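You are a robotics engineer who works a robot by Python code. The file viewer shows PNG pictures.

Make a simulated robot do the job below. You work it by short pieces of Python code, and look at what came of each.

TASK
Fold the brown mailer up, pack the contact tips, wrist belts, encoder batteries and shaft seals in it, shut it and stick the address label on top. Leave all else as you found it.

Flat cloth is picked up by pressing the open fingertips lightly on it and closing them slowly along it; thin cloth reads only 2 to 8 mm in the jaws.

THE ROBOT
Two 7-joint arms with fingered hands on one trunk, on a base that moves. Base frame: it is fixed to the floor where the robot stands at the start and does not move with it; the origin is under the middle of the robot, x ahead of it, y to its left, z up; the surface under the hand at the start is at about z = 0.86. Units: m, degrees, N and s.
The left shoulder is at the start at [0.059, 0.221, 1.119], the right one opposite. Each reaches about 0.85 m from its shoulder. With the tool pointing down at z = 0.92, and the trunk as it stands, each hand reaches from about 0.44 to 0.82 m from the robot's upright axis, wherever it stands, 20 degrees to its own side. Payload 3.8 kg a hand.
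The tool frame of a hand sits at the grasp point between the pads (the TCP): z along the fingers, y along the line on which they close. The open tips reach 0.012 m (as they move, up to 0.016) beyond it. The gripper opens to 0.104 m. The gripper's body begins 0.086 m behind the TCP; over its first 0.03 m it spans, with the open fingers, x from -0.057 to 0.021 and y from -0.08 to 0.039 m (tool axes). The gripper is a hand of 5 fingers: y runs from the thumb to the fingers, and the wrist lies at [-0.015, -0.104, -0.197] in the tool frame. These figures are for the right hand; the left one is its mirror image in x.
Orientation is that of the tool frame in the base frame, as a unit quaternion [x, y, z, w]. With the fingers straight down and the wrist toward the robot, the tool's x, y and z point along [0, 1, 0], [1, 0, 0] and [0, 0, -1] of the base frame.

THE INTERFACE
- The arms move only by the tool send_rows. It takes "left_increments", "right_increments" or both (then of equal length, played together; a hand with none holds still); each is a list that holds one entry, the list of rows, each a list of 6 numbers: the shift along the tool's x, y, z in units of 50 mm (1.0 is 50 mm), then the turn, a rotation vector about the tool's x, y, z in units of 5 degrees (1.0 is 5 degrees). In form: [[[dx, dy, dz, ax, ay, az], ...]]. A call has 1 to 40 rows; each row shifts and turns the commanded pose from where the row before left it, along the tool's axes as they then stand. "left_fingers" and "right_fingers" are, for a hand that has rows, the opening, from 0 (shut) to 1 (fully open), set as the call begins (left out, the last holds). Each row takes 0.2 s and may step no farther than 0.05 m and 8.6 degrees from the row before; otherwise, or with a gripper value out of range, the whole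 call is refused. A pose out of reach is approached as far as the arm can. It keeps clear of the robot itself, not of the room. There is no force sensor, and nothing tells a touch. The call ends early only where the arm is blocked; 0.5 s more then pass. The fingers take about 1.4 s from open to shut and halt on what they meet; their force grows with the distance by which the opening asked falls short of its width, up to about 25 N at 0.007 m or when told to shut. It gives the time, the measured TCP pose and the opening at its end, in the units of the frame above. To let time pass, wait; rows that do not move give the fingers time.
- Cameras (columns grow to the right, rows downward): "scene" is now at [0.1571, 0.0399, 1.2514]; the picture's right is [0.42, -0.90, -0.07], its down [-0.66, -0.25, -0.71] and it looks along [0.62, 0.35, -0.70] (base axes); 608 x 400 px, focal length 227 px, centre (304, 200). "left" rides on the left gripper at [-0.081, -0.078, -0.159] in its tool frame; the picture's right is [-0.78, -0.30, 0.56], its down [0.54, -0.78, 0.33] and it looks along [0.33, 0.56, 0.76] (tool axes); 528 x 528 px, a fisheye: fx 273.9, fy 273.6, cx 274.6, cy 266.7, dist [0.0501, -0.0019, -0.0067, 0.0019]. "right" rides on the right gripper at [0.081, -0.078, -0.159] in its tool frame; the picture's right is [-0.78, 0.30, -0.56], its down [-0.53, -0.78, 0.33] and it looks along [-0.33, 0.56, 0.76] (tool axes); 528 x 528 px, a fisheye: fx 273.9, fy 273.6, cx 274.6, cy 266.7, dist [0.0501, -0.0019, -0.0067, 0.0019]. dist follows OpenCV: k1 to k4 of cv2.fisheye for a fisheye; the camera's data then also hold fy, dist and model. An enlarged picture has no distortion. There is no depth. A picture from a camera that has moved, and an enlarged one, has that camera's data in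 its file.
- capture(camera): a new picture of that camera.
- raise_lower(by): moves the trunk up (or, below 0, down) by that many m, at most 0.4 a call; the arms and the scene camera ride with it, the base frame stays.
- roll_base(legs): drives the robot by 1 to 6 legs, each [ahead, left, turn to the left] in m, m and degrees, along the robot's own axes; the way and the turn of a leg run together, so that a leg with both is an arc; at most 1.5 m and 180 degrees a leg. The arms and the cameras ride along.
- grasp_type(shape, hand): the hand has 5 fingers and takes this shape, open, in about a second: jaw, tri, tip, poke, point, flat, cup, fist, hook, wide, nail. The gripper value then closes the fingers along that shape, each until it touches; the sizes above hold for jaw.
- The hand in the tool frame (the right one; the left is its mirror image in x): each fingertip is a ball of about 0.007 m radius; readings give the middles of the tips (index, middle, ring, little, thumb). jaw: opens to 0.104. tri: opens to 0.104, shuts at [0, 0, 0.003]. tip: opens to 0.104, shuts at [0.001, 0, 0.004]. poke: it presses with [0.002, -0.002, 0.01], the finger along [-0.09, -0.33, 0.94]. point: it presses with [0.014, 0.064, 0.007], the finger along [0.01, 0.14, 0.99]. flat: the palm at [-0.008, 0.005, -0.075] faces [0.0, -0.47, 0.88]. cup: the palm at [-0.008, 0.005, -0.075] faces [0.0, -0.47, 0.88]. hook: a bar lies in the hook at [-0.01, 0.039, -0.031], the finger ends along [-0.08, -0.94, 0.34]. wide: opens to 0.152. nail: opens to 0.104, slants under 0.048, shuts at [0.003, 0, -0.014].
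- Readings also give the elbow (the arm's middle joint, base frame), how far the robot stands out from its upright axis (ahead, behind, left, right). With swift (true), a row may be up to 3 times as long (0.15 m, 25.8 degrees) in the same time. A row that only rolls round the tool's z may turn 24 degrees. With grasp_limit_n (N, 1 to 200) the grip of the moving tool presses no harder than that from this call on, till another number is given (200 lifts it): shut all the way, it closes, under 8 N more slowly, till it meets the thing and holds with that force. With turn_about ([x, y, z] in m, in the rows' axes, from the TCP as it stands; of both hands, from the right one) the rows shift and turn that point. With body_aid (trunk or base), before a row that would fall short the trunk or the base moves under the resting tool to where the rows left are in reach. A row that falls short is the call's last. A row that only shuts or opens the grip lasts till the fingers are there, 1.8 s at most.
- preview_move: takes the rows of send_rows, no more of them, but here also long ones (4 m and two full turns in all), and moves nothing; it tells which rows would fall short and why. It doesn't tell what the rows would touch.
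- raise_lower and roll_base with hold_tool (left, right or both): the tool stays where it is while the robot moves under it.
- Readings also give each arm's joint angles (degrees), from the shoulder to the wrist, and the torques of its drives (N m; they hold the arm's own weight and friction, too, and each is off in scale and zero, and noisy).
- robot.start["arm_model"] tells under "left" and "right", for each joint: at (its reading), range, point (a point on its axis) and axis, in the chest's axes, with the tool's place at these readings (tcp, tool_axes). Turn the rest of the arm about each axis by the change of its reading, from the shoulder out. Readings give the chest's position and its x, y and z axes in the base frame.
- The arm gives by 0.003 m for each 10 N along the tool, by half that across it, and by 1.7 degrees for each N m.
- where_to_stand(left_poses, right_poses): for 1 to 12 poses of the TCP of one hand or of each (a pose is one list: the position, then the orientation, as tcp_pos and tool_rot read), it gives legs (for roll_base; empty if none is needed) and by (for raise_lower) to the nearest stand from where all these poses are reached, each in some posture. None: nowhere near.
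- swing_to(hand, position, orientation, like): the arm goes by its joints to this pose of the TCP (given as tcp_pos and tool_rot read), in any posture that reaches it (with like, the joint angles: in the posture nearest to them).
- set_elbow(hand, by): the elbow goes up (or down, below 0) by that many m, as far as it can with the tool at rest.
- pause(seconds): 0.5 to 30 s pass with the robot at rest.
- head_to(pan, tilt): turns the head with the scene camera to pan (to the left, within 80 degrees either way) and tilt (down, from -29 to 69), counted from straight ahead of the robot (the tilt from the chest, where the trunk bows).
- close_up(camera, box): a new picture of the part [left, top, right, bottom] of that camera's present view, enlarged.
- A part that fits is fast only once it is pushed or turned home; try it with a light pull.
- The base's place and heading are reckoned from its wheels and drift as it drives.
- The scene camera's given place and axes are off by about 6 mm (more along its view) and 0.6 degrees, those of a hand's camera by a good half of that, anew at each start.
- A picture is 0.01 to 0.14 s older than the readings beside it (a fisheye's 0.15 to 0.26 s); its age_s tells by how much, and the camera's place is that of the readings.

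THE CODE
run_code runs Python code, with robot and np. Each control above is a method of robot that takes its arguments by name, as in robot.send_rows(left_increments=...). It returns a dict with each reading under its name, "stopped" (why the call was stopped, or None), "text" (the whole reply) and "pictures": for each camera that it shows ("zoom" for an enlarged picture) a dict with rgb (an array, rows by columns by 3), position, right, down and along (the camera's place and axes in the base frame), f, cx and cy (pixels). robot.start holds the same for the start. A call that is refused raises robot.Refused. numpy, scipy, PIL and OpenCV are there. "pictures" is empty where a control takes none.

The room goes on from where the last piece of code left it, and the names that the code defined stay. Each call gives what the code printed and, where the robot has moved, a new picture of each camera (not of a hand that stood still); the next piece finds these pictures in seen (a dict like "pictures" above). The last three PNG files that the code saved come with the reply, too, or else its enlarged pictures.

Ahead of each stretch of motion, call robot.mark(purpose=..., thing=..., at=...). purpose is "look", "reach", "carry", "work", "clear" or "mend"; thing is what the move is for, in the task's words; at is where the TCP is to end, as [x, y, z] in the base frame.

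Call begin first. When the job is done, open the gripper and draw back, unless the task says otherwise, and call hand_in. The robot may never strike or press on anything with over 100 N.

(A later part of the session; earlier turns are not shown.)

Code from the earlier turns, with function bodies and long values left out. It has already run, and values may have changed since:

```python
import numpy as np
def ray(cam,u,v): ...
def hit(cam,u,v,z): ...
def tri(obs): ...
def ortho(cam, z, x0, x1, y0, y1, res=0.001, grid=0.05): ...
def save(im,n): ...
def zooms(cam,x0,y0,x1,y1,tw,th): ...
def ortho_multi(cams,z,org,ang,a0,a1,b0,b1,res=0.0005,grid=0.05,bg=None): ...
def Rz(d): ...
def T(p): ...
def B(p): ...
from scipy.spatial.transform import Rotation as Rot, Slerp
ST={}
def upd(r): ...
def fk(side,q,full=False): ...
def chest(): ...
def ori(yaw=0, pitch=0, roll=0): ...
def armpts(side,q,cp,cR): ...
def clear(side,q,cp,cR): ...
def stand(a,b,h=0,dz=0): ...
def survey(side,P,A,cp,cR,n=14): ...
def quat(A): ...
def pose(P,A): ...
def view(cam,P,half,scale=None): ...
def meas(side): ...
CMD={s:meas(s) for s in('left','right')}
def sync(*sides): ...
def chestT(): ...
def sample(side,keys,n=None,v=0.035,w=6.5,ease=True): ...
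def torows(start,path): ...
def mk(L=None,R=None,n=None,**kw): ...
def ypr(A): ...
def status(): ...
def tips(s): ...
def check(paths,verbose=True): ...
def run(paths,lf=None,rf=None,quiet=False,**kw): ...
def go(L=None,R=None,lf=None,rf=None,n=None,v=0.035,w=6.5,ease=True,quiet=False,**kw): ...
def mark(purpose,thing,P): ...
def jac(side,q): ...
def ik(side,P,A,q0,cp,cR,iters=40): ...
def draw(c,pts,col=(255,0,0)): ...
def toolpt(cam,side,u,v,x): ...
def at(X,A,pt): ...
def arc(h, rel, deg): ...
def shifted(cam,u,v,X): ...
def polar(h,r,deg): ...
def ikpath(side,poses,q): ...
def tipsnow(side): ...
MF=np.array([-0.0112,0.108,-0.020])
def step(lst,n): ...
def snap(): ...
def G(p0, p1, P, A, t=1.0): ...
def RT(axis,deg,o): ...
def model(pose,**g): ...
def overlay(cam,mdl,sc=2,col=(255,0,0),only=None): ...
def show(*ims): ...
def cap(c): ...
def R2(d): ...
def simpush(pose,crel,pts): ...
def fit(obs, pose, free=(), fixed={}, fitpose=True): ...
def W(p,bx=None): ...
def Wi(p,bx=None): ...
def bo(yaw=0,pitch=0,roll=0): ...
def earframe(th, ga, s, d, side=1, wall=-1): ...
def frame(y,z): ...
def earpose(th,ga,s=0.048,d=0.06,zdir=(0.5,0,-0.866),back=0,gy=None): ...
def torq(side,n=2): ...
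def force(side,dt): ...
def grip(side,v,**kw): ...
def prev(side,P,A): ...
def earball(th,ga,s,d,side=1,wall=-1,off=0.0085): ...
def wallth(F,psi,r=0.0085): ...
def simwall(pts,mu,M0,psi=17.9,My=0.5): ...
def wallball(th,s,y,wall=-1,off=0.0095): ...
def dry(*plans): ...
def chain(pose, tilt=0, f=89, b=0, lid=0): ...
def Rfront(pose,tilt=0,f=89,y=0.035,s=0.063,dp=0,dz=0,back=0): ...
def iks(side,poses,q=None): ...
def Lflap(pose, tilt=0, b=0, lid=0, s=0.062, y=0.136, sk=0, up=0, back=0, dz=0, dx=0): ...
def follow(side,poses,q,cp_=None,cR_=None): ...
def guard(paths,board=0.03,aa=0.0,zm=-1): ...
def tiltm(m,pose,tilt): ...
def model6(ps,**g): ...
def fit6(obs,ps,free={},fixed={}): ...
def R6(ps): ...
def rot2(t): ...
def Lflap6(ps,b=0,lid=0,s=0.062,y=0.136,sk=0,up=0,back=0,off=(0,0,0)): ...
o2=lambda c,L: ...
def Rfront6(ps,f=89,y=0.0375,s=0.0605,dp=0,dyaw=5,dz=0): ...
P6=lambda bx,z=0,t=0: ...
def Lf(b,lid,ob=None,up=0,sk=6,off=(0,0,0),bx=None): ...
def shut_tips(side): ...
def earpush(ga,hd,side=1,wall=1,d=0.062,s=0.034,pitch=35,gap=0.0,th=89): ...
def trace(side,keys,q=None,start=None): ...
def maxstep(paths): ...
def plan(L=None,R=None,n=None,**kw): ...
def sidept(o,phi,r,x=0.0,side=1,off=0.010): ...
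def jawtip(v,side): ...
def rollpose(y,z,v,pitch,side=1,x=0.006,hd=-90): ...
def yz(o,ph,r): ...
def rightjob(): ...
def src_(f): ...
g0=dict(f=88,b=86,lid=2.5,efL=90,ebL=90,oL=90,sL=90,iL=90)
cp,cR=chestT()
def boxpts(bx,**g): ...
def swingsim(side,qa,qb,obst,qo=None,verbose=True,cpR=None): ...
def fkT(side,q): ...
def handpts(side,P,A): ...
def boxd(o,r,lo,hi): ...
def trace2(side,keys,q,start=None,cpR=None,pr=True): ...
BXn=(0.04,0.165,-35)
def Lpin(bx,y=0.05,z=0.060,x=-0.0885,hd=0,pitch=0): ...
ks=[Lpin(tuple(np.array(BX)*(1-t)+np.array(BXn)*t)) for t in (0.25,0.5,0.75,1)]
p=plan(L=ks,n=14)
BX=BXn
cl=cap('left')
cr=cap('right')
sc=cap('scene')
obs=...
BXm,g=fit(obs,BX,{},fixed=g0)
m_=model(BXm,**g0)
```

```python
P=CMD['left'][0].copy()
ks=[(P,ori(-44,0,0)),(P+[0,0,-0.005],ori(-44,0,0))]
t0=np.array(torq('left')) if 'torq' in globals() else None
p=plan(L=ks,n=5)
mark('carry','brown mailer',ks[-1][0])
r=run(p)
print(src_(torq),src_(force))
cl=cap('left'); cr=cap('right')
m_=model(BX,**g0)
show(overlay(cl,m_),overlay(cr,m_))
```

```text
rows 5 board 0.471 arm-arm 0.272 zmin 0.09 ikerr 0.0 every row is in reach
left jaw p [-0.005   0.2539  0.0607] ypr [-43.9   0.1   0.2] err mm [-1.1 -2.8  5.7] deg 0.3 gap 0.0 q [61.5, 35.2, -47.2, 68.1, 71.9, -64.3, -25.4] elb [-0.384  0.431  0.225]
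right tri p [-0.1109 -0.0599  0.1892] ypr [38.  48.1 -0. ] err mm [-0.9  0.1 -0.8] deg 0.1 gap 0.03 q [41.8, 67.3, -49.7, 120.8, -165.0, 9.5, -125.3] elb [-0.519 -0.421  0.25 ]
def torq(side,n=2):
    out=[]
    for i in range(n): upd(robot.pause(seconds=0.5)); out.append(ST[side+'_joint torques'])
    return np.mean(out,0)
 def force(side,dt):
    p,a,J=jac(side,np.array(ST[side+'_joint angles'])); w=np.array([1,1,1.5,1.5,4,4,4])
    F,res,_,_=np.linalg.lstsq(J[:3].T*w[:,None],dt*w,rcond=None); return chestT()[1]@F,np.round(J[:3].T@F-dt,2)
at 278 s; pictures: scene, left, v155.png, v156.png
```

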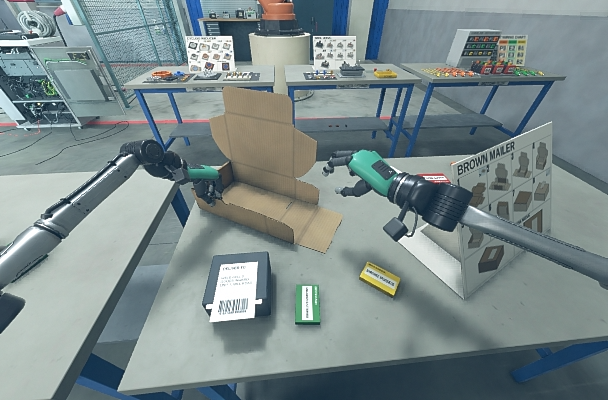

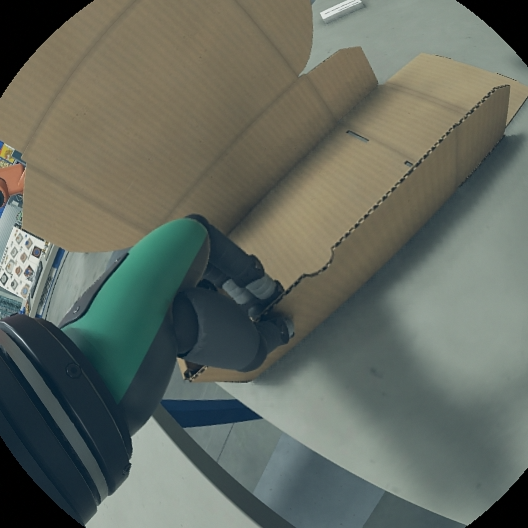

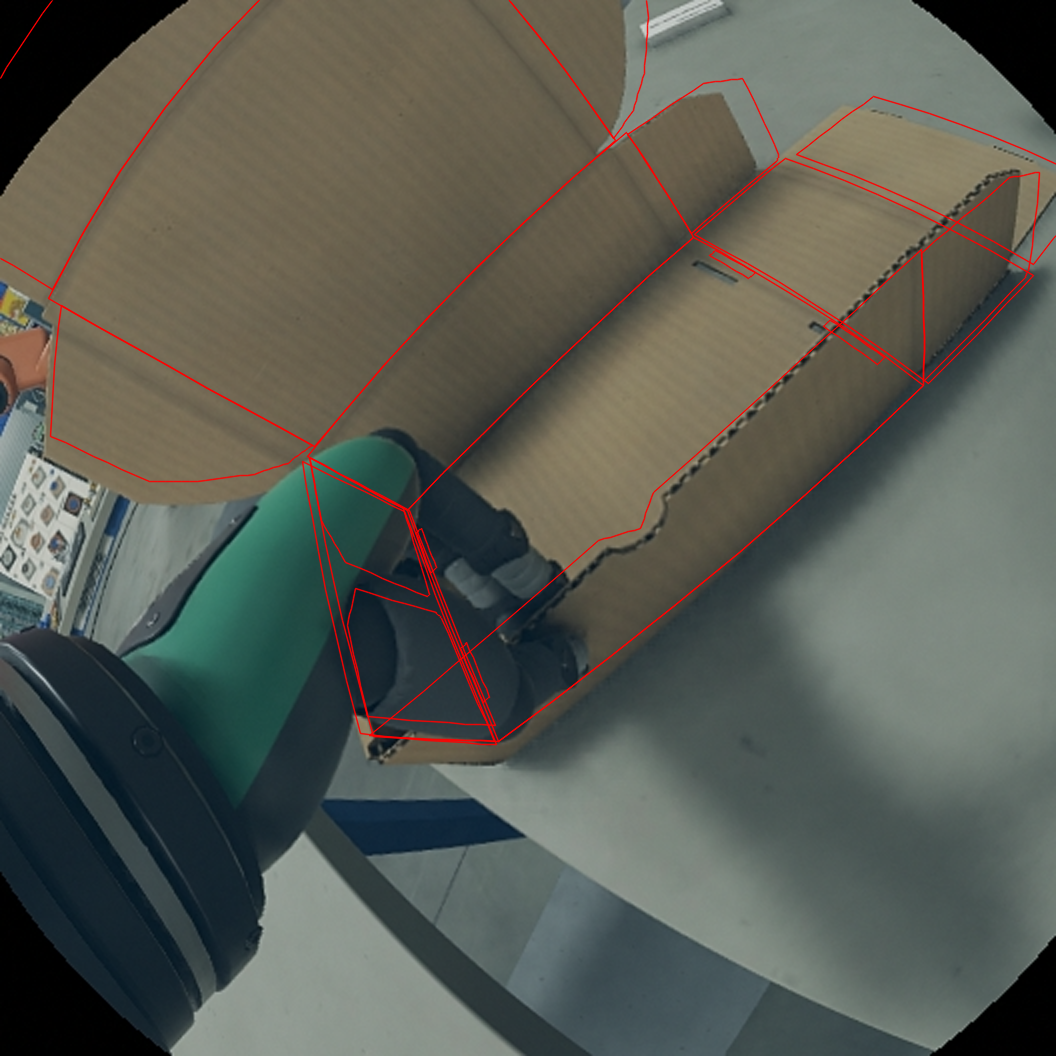

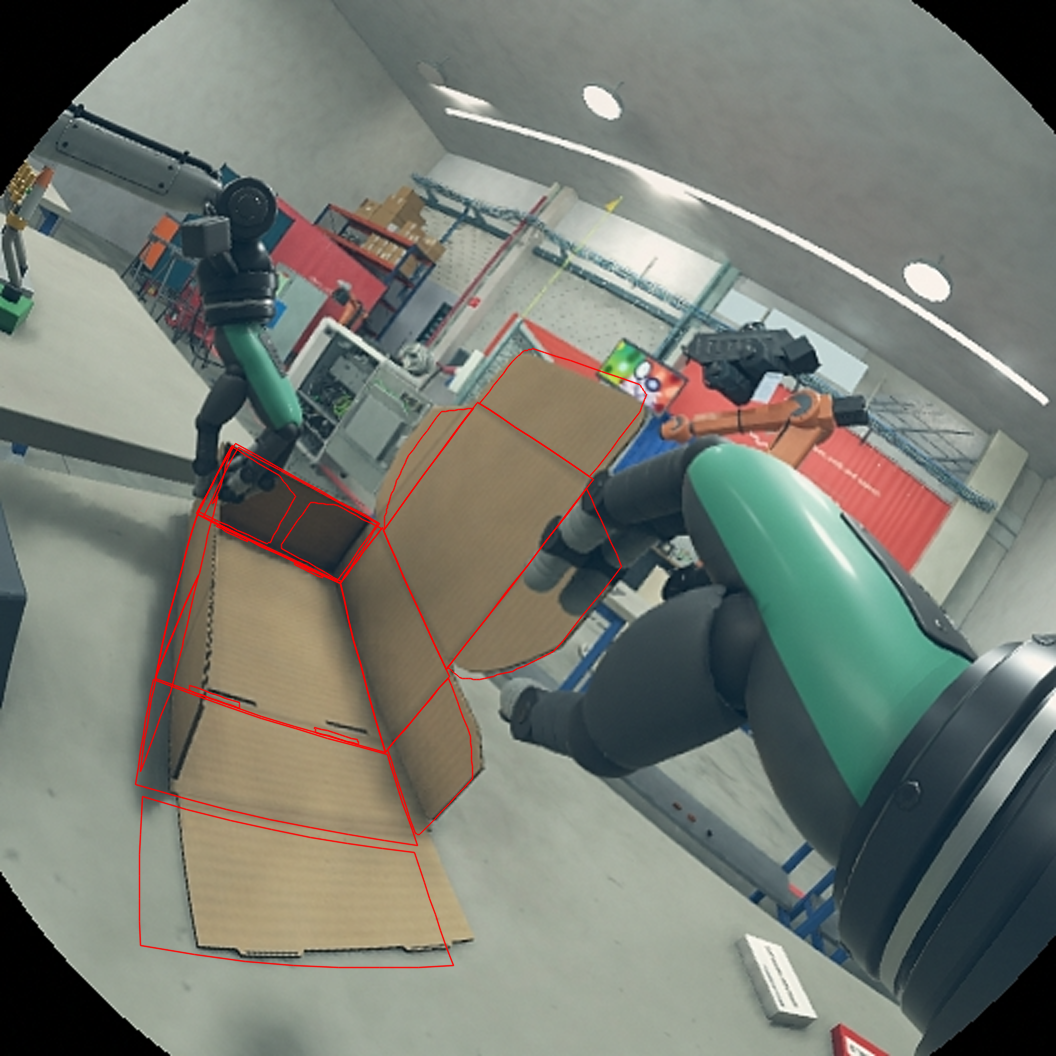

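```python
obs=o2(cl,[('iR',2,844,106),('ebR',1,757,169),('slotR1',1,692,264),('slotR1',3,739,279)])+o2(cr,[('iR',1,198,947),('iR',2,474,939),('slotR1',0,328,721),('slotR0',1,256,702)])
BXm,g=fit(obs,BX,{},fixed=g0)
print(Wi(meas('left')[0],BXm))
BX=BXm; J=rightjob(); allk=J['eb']+J['ef']+J['s1'][1:]+J['s2']
q,e,ea=ik('right',*allk[0],[31,14,-11,77,68,-45,-52],cp,cR,iters=200); trace2('right',allk,q,start=allk[0])
```

```text
pose [  0.044    0.1703 -31.1813] {'f': 88.0, 'b': 86.0, 'lid': 2.5, 'efL': 90.0, 'ebL': 90.0, 'oL': 90.0, 'sL': 90.0, 'iL': 90.0} res mm [5.4 5.1 2.5 3.1 4.5 3.5 3.2 3.5]
[-0.0851  0.0462  0.0607]
[ 0.111 -0.193  0.039] [41, 12, -11, 62, 74, -47, -63] elb [-0.42 -0.22  0.13] {'printer': 0.187, 'green': 0.157, 'yellow': 0.066, 'brd': 0.036, 'table': 0.054, '-err': -0.0}
[ 0.046 -0.179  0.04 ] [34, 12, -14, 75, 72, -49, -57] elb [-0.45 -0.22  0.11] {'printer': 0.147, 'green': 0.115, 'yellow': 0.054, 'brd': 0.042, 'table': 0.046, '-err': -0.0}
[ 0.026 -0.101  0.04 ] [31, -3, -17, 77, 29, -34, -25] elb [-0.46 -0.14  0.1 ] {'printer': 0.044, 'green': 0.082, 'yellow': 0.049, 'brd': 0.084, 'table': 0.039, '-err': -0.0}
[-0.06  -0.238  0.058] [7, 16, -13, 113, 48, -45, -30] elb [-0.57 -0.24  0.07] {'printer': 0.049, 'green': 0.077, 'yellow': 0.049, 'brd': 0.099, 'table': 0.043, '-err': -0.0}
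[-0.113 -0.19   0.039] [3, 6, -20, 114, 31, -42, -25] elb [-0.59 -0.18  0.05] {'printer': 0.039, 'green': 0.045, 'yellow': 0.065, 'brd': 0.119, 'table': 0.054, '-err': -0.0}
[-0.045 -0.178  0.04 ] [23, 16, -21, 94, 66, -45, -45] elb [-0.5  -0.23  0.09] {'printer': 0.053, 'green': 0.058, 'yellow': 0.052, 'brd': 0.096, 'table': 0.053, '-err': -0.0}
[-0.027 -0.099  0.04 ] [52, 3, -24, 47, 89, -64, -80] elb [-0.38 -0.17  0.17] {'printer': 0.107, 'green': 0.076, 'yellow': 0.052, 'brd': 0.091, 'table': 0.046, '-err': -0.0}
[-0.067 -0.377 -0.009] [14, 45, -21, 116, 54, -66, -12] elb [-0.56 -0.36  0.14] {'printer': 0.112, 'green': 0.094, 'yellow': -0.012, 'brd': 0.049, 'table': 0.026, '-err': -0.0}
[-0.026 -0.335  0.089] [36, 40, -24, 108, 63, -80, -16] elb [-0.47 -0.34  0.16] {'printer': 0.173, 'green': 0.102, 'yellow': -0.0, 'brd': 0.035, 'table': 0.051, '-err': -0.0}
[-0.026 -0.229  0.13 ] [52, 24, -34, 94, 55, -84, -11] elb [-0.4  -0.27  0.18] {'printer': 0.149, 'green': 0.144, 'yellow': 0.093, 'brd': 0.052, 'table': 0.097, '-err': -0.0}
[-0.022 -0.173  0.096] [71, 5, -47, 57, 51, -92, -16] elb [-0.34 -0.17  0.25] {'printer': 0.141, 'green': 0.176, 'yellow': 0.12, 'brd': 0.087, 'table': 0.123, '-err': -0.0}
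[-0.005 -0.295  0.112] [37, 36, -22, 102, 69, -72, -26] elb [-0.46 -0.32  0.16] {'printer': 0.146, 'green': 0.166, 'yellow': 0.119, 'brd': 0.016, 'table': 0.094, '-err': -0.0}
[-0.007 -0.204  0.133] [44, 25, -27, 93, 65, -66, -27] elb [-0.42 -0.27  0.15] {'printer': 0.165, 'green': 0.173, 'yellow': 0.12, 'brd': 0.027, 'table': 0.084, '-err': -0.0}
[-0.005 -0.103  0.063] [67, 1, -43, 49, 56, -70, -31] elb [-0.35 -0.15  0.23] {'printer': 0.141, 'green': 0.184, 'yellow': 0.106, 'brd': 0.069, 'table': 0.095, '-err': -0.0}
[-0.005 -0.124  0.026] [65, 2, -45, 47, 54, -71, -31] elb [-0.35 -0.15  0.22] {'printer': 0.114, 'green': 0.178, 'yellow': 0.131, 'brd': 0.121, 'table': 0.062, '-err': -0.0}
at 278 s; pictures: none, as the robot has not moved
```

```python
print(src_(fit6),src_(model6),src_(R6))
obs2=obs+o2(cl,[('ebR',3,722,93),('ebR',5,597,152)])+o2(cr,[('ebR',3,483,765),('ebR',5,455,671)])
```

```text
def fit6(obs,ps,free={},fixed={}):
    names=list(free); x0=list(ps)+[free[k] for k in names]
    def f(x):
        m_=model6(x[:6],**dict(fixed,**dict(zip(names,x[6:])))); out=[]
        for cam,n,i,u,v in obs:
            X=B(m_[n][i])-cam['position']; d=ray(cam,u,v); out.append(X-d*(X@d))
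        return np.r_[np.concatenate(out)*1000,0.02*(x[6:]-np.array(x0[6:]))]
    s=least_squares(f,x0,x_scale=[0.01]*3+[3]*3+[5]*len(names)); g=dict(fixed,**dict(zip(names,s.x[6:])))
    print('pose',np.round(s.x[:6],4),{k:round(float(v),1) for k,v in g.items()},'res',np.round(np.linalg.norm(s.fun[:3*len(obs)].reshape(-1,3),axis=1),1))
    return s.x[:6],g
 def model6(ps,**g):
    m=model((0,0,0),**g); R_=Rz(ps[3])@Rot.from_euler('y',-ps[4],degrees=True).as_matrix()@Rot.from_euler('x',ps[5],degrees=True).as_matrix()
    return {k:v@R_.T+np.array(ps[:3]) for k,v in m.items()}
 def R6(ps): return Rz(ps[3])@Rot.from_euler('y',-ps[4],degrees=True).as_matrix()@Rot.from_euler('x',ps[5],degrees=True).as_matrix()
at 278 s; pictures: none, as the robot has not moved
```

```python
ps,g=fit6(obs2,[BX[0],BX[1],0,BX[2],0,0],{'b':86},fixed=g0)
m_=model6(ps,**g); show(overlay(cl,m_),overlay(cr,m_))
print(np.round(m_['base'],4))
```

```text
pose [  0.0428   0.1704   0.0018 -30.9456  -2.9427  -0.1098] {'f': 88.0, 'b': 87.7, 'lid': 2.5, 'efL': 90.0, 'ebL': 90.0, 'oL': 90.0, 'sL': 90.0, 'iL': 90.0} res [4.1 4.1 1.5 3.  2.2 4.6 3.2 3.2 5.7 3.8 3.2 3. ]
[[-0.0947  0.1059  0.0094]
 [ 0.0349  0.322   0.0089]
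 [ 0.1805  0.2347  0.0002]
 [ 0.0509  0.0186  0.0007]]
at 278 s; pictures: v157.png, v158.png
```

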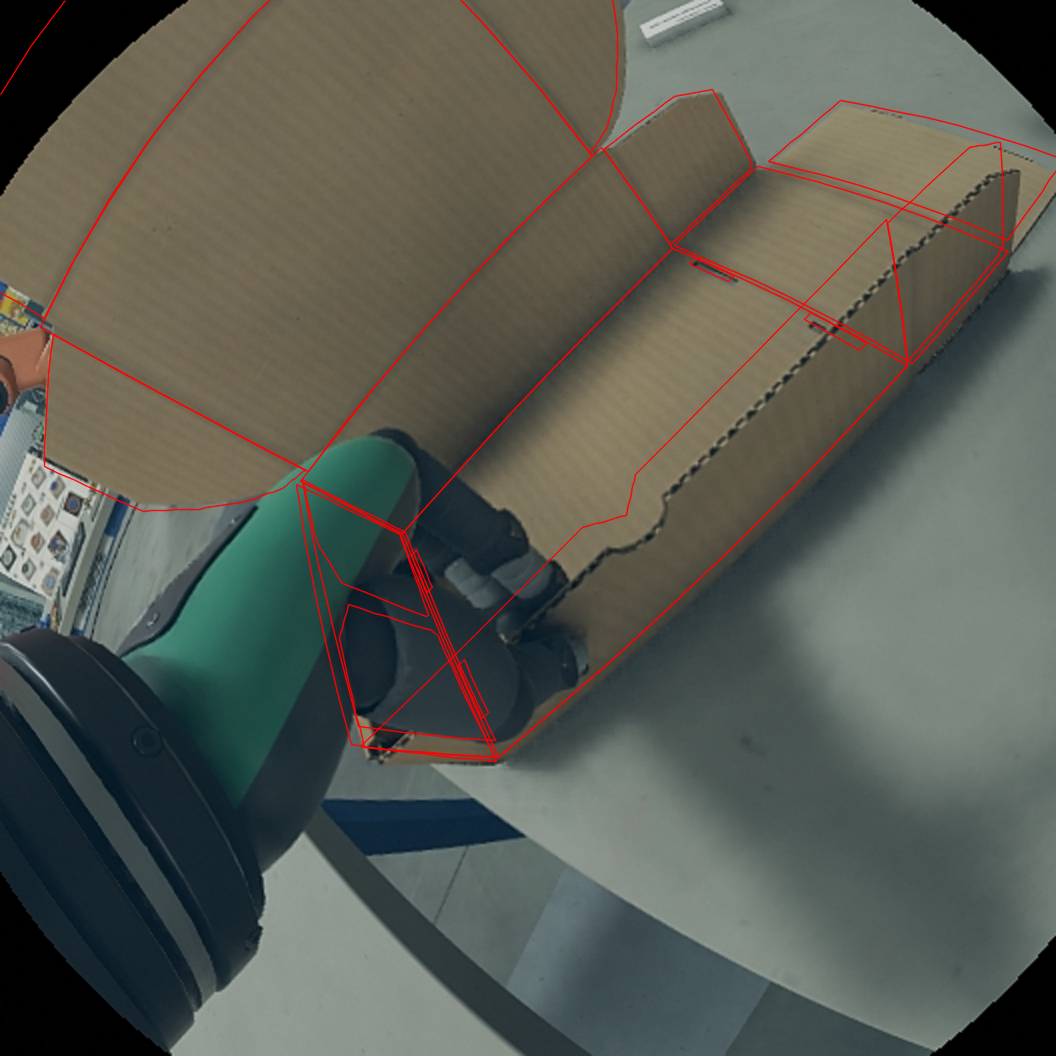

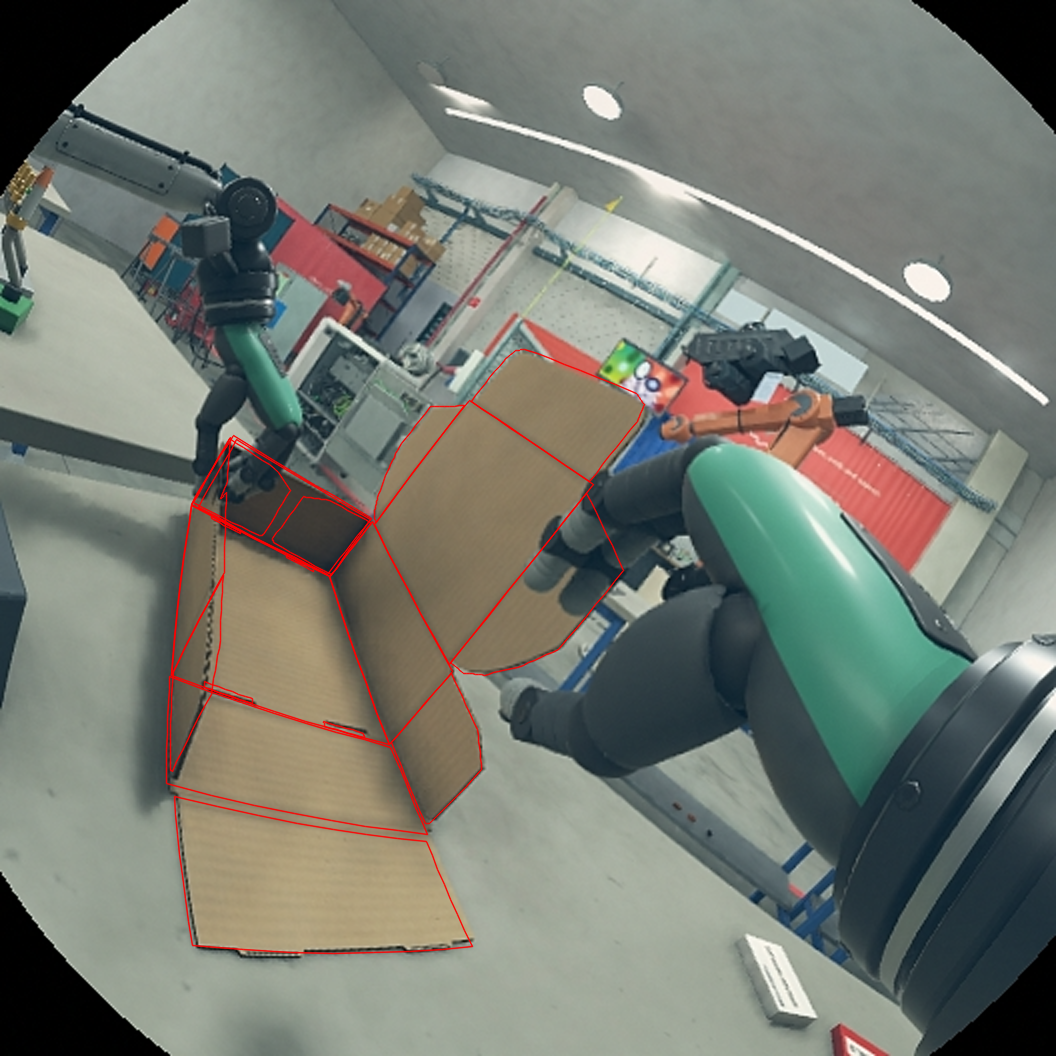

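```python
obsr=[o for o in obs2 if o[0] is cr]
BX,g=fit(obsr,BX,{'b':86},fixed=g0)
ob=boxpts(BX,**g0); qa=np.array(ST['right_joint angles'])
for Pb,Ab in [(np.array([-0.08,-0.07,0.17]),ori(25,50,0)),(np.array([-0.08,-0.07,0.15]),ori(25,45,0)),(np.array([-0.07,-0.08,0.13]),ori(25,45,0)),(np.array([-0.09,-0.07,0.15]),ori(28,52,0))]:
  for q0 in ([20,30,-20,110,50,-25,-20],[35,45,-40,110,70,-25,-20]):
    qb,e,ea=ik('right',Pb,Ab,q0,cp,cR,iters=200); 
    rows=swingsim('right',qa,qb,ob,verbose=False); print(Pb,np.round(qb),round(e,4),'dev',rows[:,3].max().round(3),'min brd,box,aa,z',rows[:,4:].min(0).round(3),'tcp zmin',rows[:,2].min().round(3))
```

```text
pose [  0.0483   0.1703 -31.1351] {'f': 88.0, 'b': 86.4, 'lid': 2.5, 'efL': 90.0, 'ebL': 90.0, 'oL': 90.0, 'sL': 90.0, 'iL': 90.0} res mm [0.9 1.9 0.3 0.7 1.2 1.3]
[-0.08 -0.07  0.17] [ 11.  22.  -9. 119.  35. -33.  -8.] 0.0 dev 0.189 min brd,box,aa,z [0.013 0.091 0.2   0.008] tcp zmin 0.171
[-0.08 -0.07  0.17] [ 13.  32. -15. 119.  28. -28.   8.] 0.0 dev 0.167 min brd,box,aa,z [0.009 0.093 0.204 0.032] tcp zmin 0.171
[-0.08 -0.07  0.15] [ 12.  22. -10. 118.  34. -37.  -7.] 0.0 dev 0.201 min brd,box,aa,z [0.01  0.089 0.202 0.01 ] tcp zmin 0.151
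[-0.08 -0.07  0.15] [ 15.  34. -17. 118.  28. -32.  10.] 0.0 dev 0.176 min brd,box,aa,z [0.005 0.09  0.206 0.039] tcp zmin 0.151
[-0.07 -0.08  0.13] [ 12.  24. -10. 114.  37. -33.  -9.] 0.0 dev 0.193 min brd,box,aa,z [-0.     0.086  0.205  0.013] tcp zmin 0.131
[-0.07 -0.08  0.13] [ 15.  35. -18. 114.  31. -28.   7.] 0.0 dev 0.168 min brd,box,aa,z [-0.001  0.086  0.209  0.039] tcp zmin 0.131
[-0.09 -0.07  0.15] [  8.  28. -11. 118.  44. -24. -13.] 0.0 dev 0.163 min brd,box,aa,z [0.009 0.095 0.202 0.017] tcp zmin 0.151
[-0.09 -0.07  0.15] [ 10.  35. -16. 118.  36. -20.   2.] 0.0 dev 0.145 min brd,box,aa,z [0.008 0.098 0.206 0.037] tcp zmin 0.151
at 278 s; pictures: none, as the robot has not moved
```

```python
res=[]
rng=np.random.default_rng(0)
for i in range(250):
    Pb=np.array([rng.uniform(-0.16,-0.06),rng.uniform(-0.06,0.06),rng.uniform(0.14,0.24)]); yw=rng.uniform(20,45); pt=rng.uniform(42,62); Ab=ori(yw,pt,0)
    qb,e,ea=ik('right',Pb,Ab,[20,30,-20,110,40,-20,0],cp,cR,iters=80)
    if e>0.001: continue
    rows=swingsim('right',qa,qb,ob,verbose=False); mn=rows[:,4:].min(0)
    res.append((min(mn[0],mn[1],0.06),rows[:,3].max(),Pb,yw,pt,qb,mn))
ok=[x for x in res if x[1]<0.175]
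ok.sort(key=lambda x:-x[0]+0.15*np.linalg.norm(x[2]-[-0.03,-0.07,0.1]))
for x in ok[:8]: print(np.round(x[2],3),round(x[3]),round(x[4]),np.round(x[5]),'dev',round(x[1],3),np.round(x[6],3))
```

```text
[-0.096 -0.028  0.144] 20 58 [  2.  13. -14. 119.  16. -18.  -3.] dev 0.157 [ 0.056  0.09   0.181 -0.011]
[-0.108 -0.004  0.169] 26 56 [  6.  17. -17. 123.  19. -25.  -1.] dev 0.161 [ 0.056  0.097  0.182 -0.005]
[-0.092  0.032  0.148] 23 59 [  5.   5. -19. 115.  11. -18.  -4.] dev 0.15 [ 0.056  0.064  0.163 -0.015]
[-0.077  0.032  0.164] 21 55 [  9.   2. -19. 116.   5. -27.  -1.] dev 0.172 [ 0.056  0.075  0.166 -0.013]
[-0.115 -0.011  0.171] 26 55 [  5.  18. -16. 125.  20. -27.   0.] dev 0.164 [ 0.054  0.103  0.183 -0.004]
[-0.087  0.003  0.186] 26 57 [ 11.  15. -18. 119.  19. -26.  -0.] dev 0.164 [ 0.053  0.08   0.183 -0.004]
[-0.108  0.029  0.167] 25 59 [  5.  10. -20. 120.  14. -21.  -3.] dev 0.151 [ 0.056  0.081  0.166 -0.013]
[-0.091  0.033  0.18 ] 23 58 [  8.   5. -19. 119.   9. -25.  -2.] dev 0.163 [ 0.056  0.09   0.163 -0.013]
at 278 s; pictures: none, as the robot has not moved
```

```python
Pb,Ab=np.array([-0.095,-0.015,0.148]),ori(21,57,0)
qb,e,ea=ik('right',Pb,Ab,[8,25,-24,119,12,-15,5],cp,cR,iters=200); print(np.round(qb),e)
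rows=swingsim('right',qa,qb,ob)
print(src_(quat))
assert rows[:,4].min()>0.045
mark('reach','brown mailer right back ear',Pb)
Rb=(B(Pb)-B([0,0,0]))  # check frames
Mtb=np.array([B(np.eye(3)[i])-B([0,0,0]) for i in range(3)]).T
def swing(side,P,A,like):
    r=upd(robot.swing_to(hand=side,position=[float(x) for x in B(P)],orientation=[float(x) for x in Rot.from_matrix(Mtb@A).as_quat()],like=[float(x) for x in like]))
    print(r['stopped']); CMD[side]=(np.array(P,float),A); status(); return r
print(np.round(Rot.from_matrix(Mtb@meas('right')[1]).as_quat(),4),ST['right_tool_rot'] if 'right_tool_rot' in ST else [k for k in ST if 'rot' in k])
```

```text
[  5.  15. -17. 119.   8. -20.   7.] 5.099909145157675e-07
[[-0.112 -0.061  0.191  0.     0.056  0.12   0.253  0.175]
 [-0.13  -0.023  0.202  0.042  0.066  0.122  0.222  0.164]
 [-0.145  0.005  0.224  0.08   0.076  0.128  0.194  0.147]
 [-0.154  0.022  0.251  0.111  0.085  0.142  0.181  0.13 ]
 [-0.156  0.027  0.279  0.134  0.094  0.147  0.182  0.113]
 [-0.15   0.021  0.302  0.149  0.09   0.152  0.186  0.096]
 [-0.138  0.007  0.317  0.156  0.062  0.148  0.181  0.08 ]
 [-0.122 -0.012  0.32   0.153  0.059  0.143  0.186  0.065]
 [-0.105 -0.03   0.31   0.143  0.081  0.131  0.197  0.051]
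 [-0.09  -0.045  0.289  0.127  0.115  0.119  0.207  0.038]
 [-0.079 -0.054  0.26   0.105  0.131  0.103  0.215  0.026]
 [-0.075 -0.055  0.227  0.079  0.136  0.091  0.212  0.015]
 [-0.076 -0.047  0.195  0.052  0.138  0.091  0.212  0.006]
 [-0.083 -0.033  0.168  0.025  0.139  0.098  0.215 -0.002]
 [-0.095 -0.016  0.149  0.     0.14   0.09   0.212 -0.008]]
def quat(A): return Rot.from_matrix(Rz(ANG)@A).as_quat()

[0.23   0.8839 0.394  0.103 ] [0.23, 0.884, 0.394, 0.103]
at 278 s; pictures: none, as the robot has not moved
```

```python
r=swing('right',Pb,Ab,qb)
```

```text
None
left jaw p [-0.0046  0.254   0.0607] ypr [-43.7   0.1   0.1] err mm [-0.8 -2.7  5.7] deg 0.3 gap 0.0 q [61.6, 35.3, -47.1, 68.3, 71.8, -64.4, -25.1] elb [-0.386  0.431  0.226]
right tri p [-0.0963 -0.0145  0.1491] ypr [21.3 57.   0. ] err mm [-1.3  0.5  1.1] deg 0.3 gap 0.03 q [28.4, 47.1, -48.7, 119.4, -40.3, -32.0, 85.8] elb [-0.512 -0.359  0.158]
at 283 s; pictures: scene, right
```

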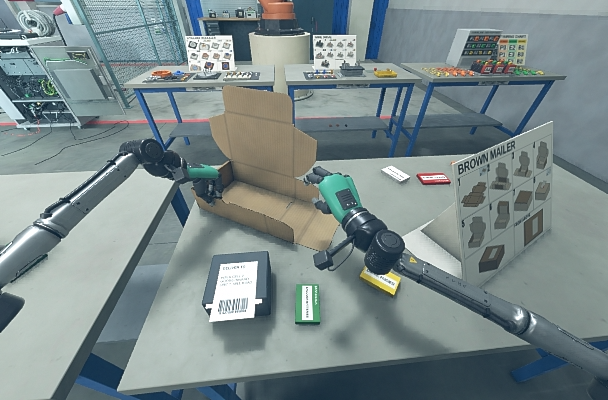

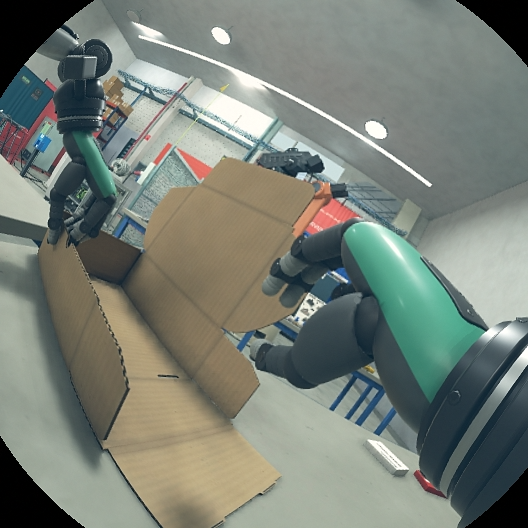

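```python
cr=cap('right')
m_=model(BX,**g0); show(overlay(cr,m_))
qa=np.array(ST['right_joint angles'])
def backear(hd0=-66):
    return [(W([0.05,-0.255,0.085]),bo(58,42,0)),(W([0.108,-0.232,0.048]),bo(60,35,0)),earpush(0,hd0,side=-1,d=0.065,gap=0.008),earpush(25,-75,side=-1),earpush(55,-81,side=-1),earpush(90,-76,side=-1),earpush(129,-62,side=-1)]
trace2('right',backear(),qa)
q2,_,_=ik('right',*CMD['right'],[5,15,-17,119,8,-20,7],cp,cR); print(np.round(q2))
trace2('right',backear(),q2)
```

```text
[ 0.05  -0.255  0.085] [48, 55, -63, 103, -12, -16, 77] elb [-0.48 -0.38  0.21] {'printer': 0.114, 'green': 0.106, 'yellow': 0.081, 'brd': 0.035, 'table': 0.093, '-err': -0.0}
[ 0.108 -0.232  0.048] [67, 47, -83, 82, 3, -7, 72] elb [-0.42 -0.35  0.25] {'printer': 0.156, 'green': 0.118, 'yellow': 0.082, 'brd': -0.004, 'table': 0.063, '-err': -0.0}
[ 0.109 -0.193  0.039] [72, 39, -89, 70, 5, 2, 72] elb [-0.39 -0.32  0.25] {'printer': 0.159, 'green': 0.137, 'yellow': 0.092, 'brd': -0.002, 'table': 0.054, '-err': -0.0}
[ 0.077 -0.192  0.04 ] [75, 40, -94, 73, 5, 10, 72] elb [-0.39 -0.33  0.26] {'printer': 0.159, 'green': 0.13, 'yellow': 0.084, 'brd': -0.001, 'table': 0.054, '-err': -0.0}
[ 0.046 -0.179  0.04 ] [77, 39, -97, 74, 4, 13, 73] elb [-0.38 -0.32  0.27] {'printer': 0.148, 'green': 0.117, 'yellow': 0.082, 'brd': 0.001, 'table': 0.055, '-err': -0.0}
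[ 0.023 -0.144  0.041] [73, 36, -93, 78, 4, 1, 71] elb [-0.38 -0.31  0.25] {'printer': 0.095, 'green': 0.096, 'yellow': 0.087, 'brd': 0.015, 'table': 0.055, '-err': -0.0}
[ 0.026 -0.101  0.04 ] [66, 27, -82, 77, -1, -19, 72] elb [-0.37 -0.27  0.22] {'printer': 0.047, 'green': 0.097, 'yellow': 0.088, 'brd': 0.048, 'table': 0.055, '-err': -0.0}
[  5.  15. -17. 119.   8. -20.   7.]
[ 0.05  -0.255  0.085] [23, 37, -28, 103, 34, -22, 7] elb [-0.51 -0.33  0.12] {'printer': 0.114, 'green': 0.106, 'yellow': 0.08, 'brd': 0.047, 'table': 0.073, '-err': -0.0}
[ 0.108 -0.232  0.048] [43, 38, -46, 82, 55, -18, -4] elb [-0.45 -0.32  0.17] {'printer': 0.156, 'green': 0.118, 'yellow': 0.082, 'brd': 0.009, 'table': 0.063, '-err': -0.0}
[ 0.109 -0.193  0.039] [53, 34, -56, 70, 85, -15, -31] elb [-0.41 -0.3   0.19] {'printer': 0.159, 'green': 0.137, 'yellow': 0.084, 'brd': 0.009, 'table': 0.054, '-err': -0.0}
[ 0.077 -0.192  0.04 ] [49, 34, -51, 72, 100, -23, -51] elb [-0.42 -0.3   0.18] {'printer': 0.159, 'green': 0.13, 'yellow': 0.081, 'brd': 0.011, 'table': 0.054, '-err': -0.0}
[ 0.046 -0.179  0.04 ] [48, 32, -50, 74, 103, -27, -56] elb [-0.42 -0.3   0.17] {'printer': 0.148, 'green': 0.117, 'yellow': 0.08, 'brd': 0.014, 'table': 0.055, '-err': -0.0}
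[ 0.023 -0.144  0.041] [53, 32, -61, 78, 82, -16, -28] elb [-0.41 -0.3   0.18] {'printer': 0.095, 'green': 0.096, 'yellow': 0.08, 'brd': 0.029, 'table': 0.055, '-err': -0.0}
[ 0.026 -0.101  0.04 ] [41, 15, -42, 77, 26, -25, 9] elb [-0.42 -0.22  0.13] {'printer': 0.047, 'green': 0.097, 'yellow': 0.064, 'brd': 0.06, 'table': 0.055, '-err': -0.0}
at 283 s; pictures: v159.png
```

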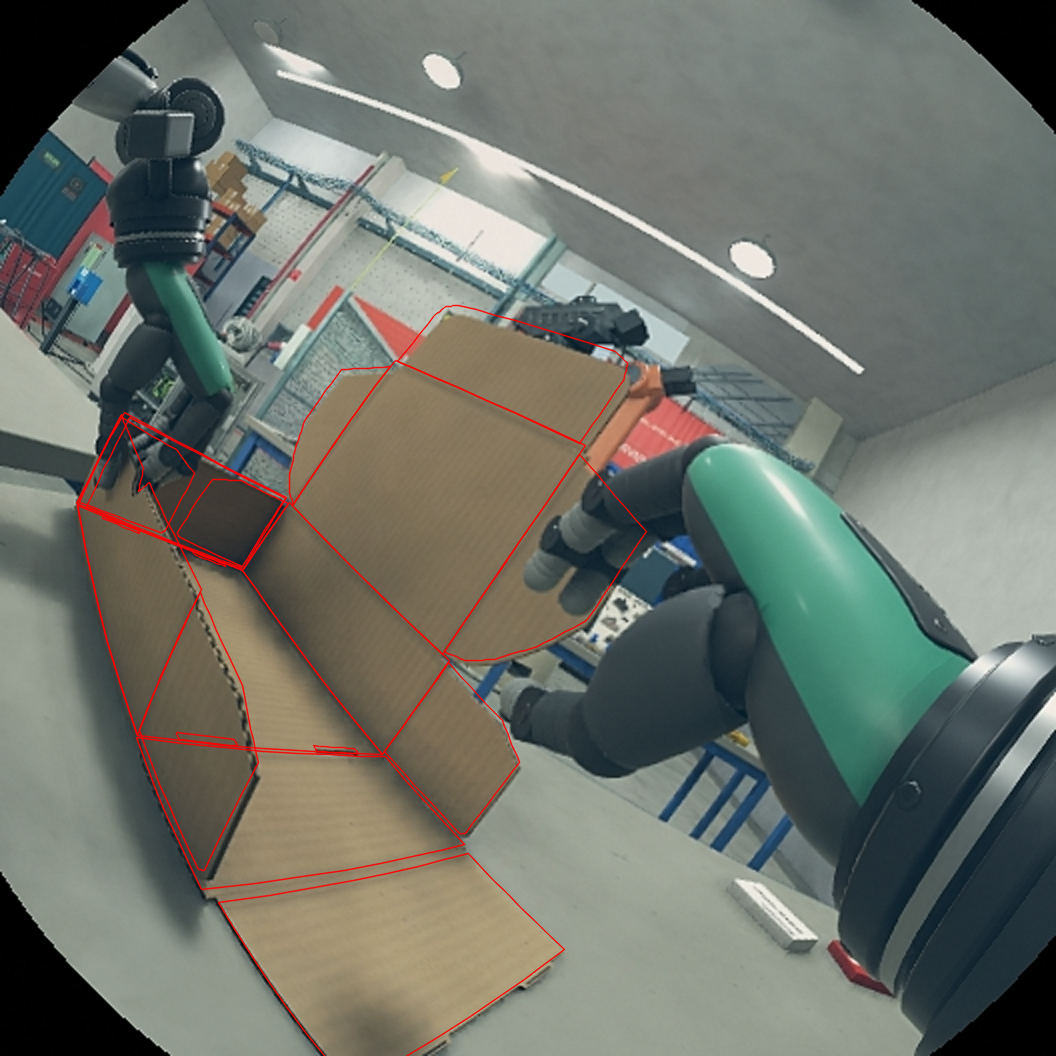

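```python
print(chestT()[0], stand(-0.646,0.064,0,0.08)[0])
def frontear():
    return [(W([-0.005,-0.185,0.055]),bo(68,35,0)),(W([-0.06,-0.238,0.058]),bo(70,35,0)),(W([-0.108,-0.225,0.043]),bo(70,35,0))]+[earpush(0,-70,side=-1,wall=-1,gap=0.008),earpush(25,-75,side=-1,wall=-1),earpush(55,-84,side=-1,wall=-1),earpush(90,-95,side=-1,wall=-1),earpush(135,-110,side=-1,wall=-1)]
J=rightjob()
for st in [(-0.646,0.064,0),(-0.66,0.16,0),(-0.665,0.22,0),(-0.665,0.26,0),(-0.665,0.22,-10),(-0.665,0.26,-10)]:
    cpR=stand(*st,0.08); print(st)
    q=qa
    for t in np.linspace(0,1,6)[1:]:
        c=stand(*(np.array([-0.646,0.064,0])*(1-t)+np.array(st)*t),0.08); q,e,ea=ik('right',*CMD['right'],q,*c)
    ql=np.array(ST['left_joint angles'])
    for t in np.linspace(0,1,6)[1:]:
        c=stand(*(np.array([-0.646,0.064,0])*(1-t)+np.array(st)*t),0.08); ql,e,ea=ik('left',*CMD['left'],ql,*c)
    print('  R',np.round(q),'L',np.round(ql),round(e,4))
    q=trace2('right',backear(),q,cpR=cpR,pr=False)
    q=trace2('right',frontear(),q,start=backear()[-1],cpR=cpR,pr=False)
    q=trace2('right',J['s1'][1:]+J['s2'],q,start=J['s1'][1],cpR=cpR,pr=False)
```

```text
[-0.6495  0.0624  0.3486] [-0.6247  0.064   0.3462]
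(-0.646, 0.064, 0)
  R [ 29.  50. -46. 125. -41. -35.  85.] L [ 64.  38. -46.  75.  71. -65. -22.] 0.0
{'printer': 0.047, 'green': 0.096, 'yellow': 0.081, 'brd': -0.01, 'table': 0.054, '-err': -0.0} [67, 32, -77, 85, 0, -23, 67]
{'printer': 0.04, 'green': 0.041, 'yellow': 0.059, 'brd': 0.021, 'table': 0.054, '-err': -0.0} [89, 22, -110, 56, 6, 41, 72]
{'printer': 0.117, 'green': 0.099, 'yellow': -0.012, 'brd': 0.015, 'table': 0.026, '-err': -0.009} [109, 9, -130, 60, -44, 36, 151]
(-0.66, 0.16, 0)
  R [ 18.  62. -31. 123. -50. -22. 105.] L [ 68.  26. -51.  71.  63. -64. -14.] 0.0
{'printer': 0.047, 'green': 0.096, 'yellow': 0.081, 'brd': 0.018, 'table': 0.054, '-err': -0.0} [83, 43, -99, 85, -22, -14, 105]
{'printer': 0.04, 'green': 0.041, 'yellow': 0.059, 'brd': 0.06, 'table': 0.054, '-err': -0.0} [72, 29, -72, 51, -35, 57, 87]
{'printer': 0.117, 'green': 0.099, 'yellow': -0.012, 'brd': 0.015, 'table': 0.026, '-err': -0.0} [100, 26, -110, 62, -64, 46, 147]
(-0.665, 0.22, 0)
  R [  5.  63. -14. 119. -65. -13. 123.] L [ 70.  18. -54.  66.  59. -63.  -9.] 0.0
{'printer': 0.047, 'green': 0.096, 'yellow': 0.078, 'brd': 0.042, 'table': 0.054, '-err': -0.0} [46, 40, -44, 83, -117, 18, 168]
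{'printer': 0.04, 'green': 0.041, 'yellow': 0.059, 'brd': 0.089, 'table': 0.054, '-err': -0.0} [66, 28, -51, 44, -52, 69, 88]
{'printer': 0.117, 'green': 0.099, 'yellow': -0.012, 'brd': 0.015, 'table': 0.026, '-err': -0.0} [77, 31, -67, 60, -94, 65, 143]
(-0.665, 0.26, 0)
  R [ -2.  46.   5. 116. -83.   7. 130.] L [ 72.  13. -55.  62.  57. -62.  -7.] 0.0
{'printer': 0.047, 'green': 0.091, 'yellow': 0.072, 'brd': 0.049, 'table': 0.054, '-err': -0.0} [39, 37, -29, 82, -106, 26, 148]
{'printer': 0.04, 'green': 0.041, 'yellow': 0.059, 'brd': 0.104, 'table': 0.054, '-err': -0.0} [62, 24, -30, 39, -69, 80, 88]
{'printer': 0.117, 'green': 0.099, 'yellow': -0.012, 'brd': 0.015, 'table': 0.026, '-err': -0.0} [69, 30, -48, 60, -106, 73, 137]
(-0.665, 0.22, -10)
  R [ 29.  53. -35. 111. -45.  -7.  98.] L [ 64.  35. -49.  80.  59. -64.  -3.] 0.0
{'printer': 0.047, 'green': 0.096, 'yellow': 0.081, 'brd': 0.04, 'table': 0.054, '-err': -0.0} [80, 32, -94, 71, -44, -1, 123]
{'printer': 0.04, 'green': 0.041, 'yellow': 0.059, 'brd': 0.093, 'table': 0.054, '-err': -0.006} [81, 1, -67, 5, -40, 79, 75]
{'printer': 0.127, 'green': 0.099, 'yellow': -0.012, 'brd': 0.011, 'table': -0.008, '-err': -0.075} [90, -8, -110, 3, -44, 68, 114]
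(-0.665, 0.26, -10)
  R [ 23.  52. -26. 108. -51.   1. 103.] L [ 66.  29. -51.  77.  56. -64.   0.] 0.0
{'printer': 0.047, 'green': 0.096, 'yellow': 0.081, 'brd': 0.049, 'table': 0.054, '-err': -0.0} [68, 35, -73, 70, -71, 10, 136]
{'printer': 0.04, 'green': 0.041, 'yellow': 0.059, 'brd': 0.104, 'table': 0.054, '-err': -0.01} [80, 5, -54, 7, -53, 82, 75]
{'printer': 0.127, 'green': 0.099, 'yellow': -0.012, 'brd': 0.003, 'table': -0.001, '-err': -0.068} [90, -4, -95, 3, -58, 70, 111]
at 283 s; pictures: none, as the robot has not moved
```

```python
print({k:v for k,v in ST.items() if 'stand' in k or 'base' in k or 'chest' in k})
c0=chestT()
def shifted_chest(da,db,dz=0): return (c0[0]+[da,db,dz],c0[1])
def backear(hd0=-70):
    return [(W([0.03,-0.25,0.095]),bo(62,33,0)),(W([0.108,-0.232,0.048]),bo(66,32,0)),earpush(0,hd0,side=-1,d=0.065,gap=0.008),earpush(25,-77,side=-1),earpush(55,-81,side=-1),earpush(90,-76,side=-1),earpush(129,-62,side=-1)]
def s1keys():
    return [at(W([-0.03,-0.275,0.011]),bo(72,0,0),MF),at(sidept(45,12,0.058,side=-1),bo(76,0,0),MF),at(sidept(89,16,0.058,side=-1),bo(80,0,0),MF),at(sidept(90,115,0.056,side=-1),bo(82,-22,0),MF),(W([-0.005,-0.295,0.112]),bo(76,12,0)),rollpose(0.165,0.139,0.62,20,side=-1,hd=-82)]+J['s2'][1:]
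for sh in [(0,0),(-0.015,0.08),(-0.02,0.13),(-0.02,0.18)]:
  for low in (0,1):
    cpR=shifted_chest(*sh); print(sh,low)
    q=q2 if low else qa
    for t in np.linspace(0,1,6)[1:]:
        q,e,ea=ik('right',*CMD['right'],q,*shifted_chest(*(np.array(sh)*t)))
    print('  R',np.round(q))
    q=trace2('right',backear(),q,cpR=cpR,pr=False)
    q=trace2('right',frontear(),q,start=backear()[-1],cpR=cpR,pr=False)
    q=trace2('right',s1keys(),q,start=frontear()[-1],cpR=cpR,pr=False)
```

```text
{'stands out': [0.695, 0.376, 0.449, 0.496], 'chest position': [0.0386, 0.0113, 1.2086], 'chest axes': [[0.9231, 0.3754, -0.083], [-0.3767, 0.9263, 0.0001], [0.0769, 0.0312, 0.9965]]}
(0, 0) 0
  R [ 28.  47. -49. 119. -40. -32.  86.]
{'printer': 0.047, 'green': 0.096, 'yellow': 0.082, 'brd': -0.016, 'table': 0.054, '-err': -0.0} [55, 24, -66, 77, 12, -20, 45]
{'printer': 0.04, 'green': 0.041, 'yellow': 0.059, 'brd': 0.035, 'table': 0.054, '-err': -0.0} [87, 11, -125, 41, 25, 50, 67]
{'printer': 0.112, 'green': 0.093, 'yellow': -0.012, 'brd': 0.034, 'table': 0.026, '-err': -0.0} [93, 7, -113, 46, 121, -46, -31]
(0, 0) 1
  R [  5.  15. -17. 119.   8. -20.   7.]
{'printer': 0.047, 'green': 0.096, 'yellow': 0.058, 'brd': -0.001, 'table': 0.048, '-err': -0.0} [38, 11, -35, 77, 28, -27, -1]
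{'printer': 0.04, 'green': 0.041, 'yellow': 0.059, 'brd': 0.054, 'table': 0.048, '-err': -0.0} [60, 9, -45, 41, 112, -59, -85]
{'printer': 0.112, 'green': 0.093, 'yellow': -0.012, 'brd': 0.034, 'table': 0.026, '-err': -0.0} [74, 7, -66, 46, 74, -63, -28]
(-0.015, 0.08) 0
  R [ 22.  56. -38. 117. -46. -22.  98.]
{'printer': 0.047, 'green': 0.096, 'yellow': 0.082, 'brd': 0.007, 'table': 0.054, '-err': -0.0} [65, 36, -80, 76, 11, -10, 60]
{'printer': 0.04, 'green': 0.041, 'yellow': 0.059, 'brd': 0.062, 'table': 0.054, '-err': -0.0} [81, 17, -111, 32, 6, 61, 72]
{'printer': 0.112, 'green': 0.093, 'yellow': -0.012, 'brd': 0.034, 'table': 0.026, '-err': -0.002} [95, 14, -119, 46, -48, 46, 137]
(-0.015, 0.08) 1
  R [  6.  31. -12. 117.  20. -14.  11.]
{'printer': 0.047, 'green': 0.096, 'yellow': 0.078, 'brd': 0.017, 'table': 0.054, '-err': -0.0} [46, 27, -47, 76, 45, -19, 0]
{'printer': 0.04, 'green': 0.041, 'yellow': 0.059, 'brd': 0.076, 'table': 0.054, '-err': -0.0} [65, 14, -50, 32, 123, -67, -93]
{'printer': 0.112, 'green': 0.093, 'yellow': -0.012, 'brd': 0.034, 'table': 0.026, '-err': -0.0} [76, 16, -72, 46, 86, -62, -36]
(-0.02, 0.13) 0
  R [ 14.  58. -27. 114. -54. -14. 109.]
{'printer': 0.046, 'green': 0.096, 'yellow': 0.082, 'brd': 0.021, 'table': 0.054, '-err': -0.0} [71, 41, -89, 75, -13, -4, 91]
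{'printer': 0.04, 'green': 0.041, 'yellow': 0.059, 'brd': 0.08, 'table': 0.054, '-err': -0.0} [75, 16, -86, 20, -18, 71, 76]
{'printer': 0.112, 'green': 0.093, 'yellow': -0.012, 'brd': 0.034, 'table': 0.026, '-err': -0.0} [95, 19, -118, 46, -46, 48, 131]
(-0.02, 0.13) 1
  R [  5.  41. -10. 114.  27.  -8.  14.]
{'printer': 0.047, 'green': 0.096, 'yellow': 0.082, 'brd': 0.026, 'table': 0.054, '-err': -0.0} [82, 40, -105, 75, 123, 9, -36]
{'printer': 0.04, 'green': 0.041, 'yellow': 0.059, 'brd': 0.088, 'table': 0.054, '-err': -0.0} [69, 14, -53, 20, 129, -74, -100]
{'printer': 0.112, 'green': 0.093, 'yellow': -0.012, 'brd': 0.034, 'table': 0.026, '-err': -0.0} [77, 21, -73, 46, 91, -62, -42]
(-0.02, 0.18) 0
  R [  3.  54. -10. 111. -66.  -1. 118.]
{'printer': 0.047, 'green': 0.096, 'yellow': 0.082, 'brd': 0.039, 'table': 0.054, '-err': -0.0} [58, 43, -67, 73, -82, 8, 147]
{'printer': 0.04, 'green': 0.041, 'yellow': 0.059, 'brd': 0.103, 'table': 0.054, '-err': -0.003} [70, 16, -48, 15, -56, 80, 78]
{'printer': 0.112, 'green': 0.093, 'yellow': -0.012, 'brd': 0.034, 'table': 0.026, '-err': -0.0} [74, 24, -64, 45, -94, 67, 133]
(-0.02, 0.18) 1
  R [  3.  52.  -9. 111.  33.  -1.  17.]
{'printer': 0.047, 'green': 0.096, 'yellow': 0.082, 'brd': 0.031, 'table': 0.054, '-err': -0.0} [72, 45, -89, 73, 31, 2, 47]
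{'printer': 0.04, 'green': 0.041, 'yellow': 0.059, 'brd': 0.093, 'table': 0.054, '-err': -0.003} [80, 16, -125, 15, 21, 77, 69]
{'printer': 0.112, 'green': 0.093, 'yellow': -0.012, 'brd': 0.034, 'table': 0.026, '-err': -0.0} [97, 22, -125, 45, -36, 49, 123]
at 283 s; pictures: none, as the robot has not moved
```

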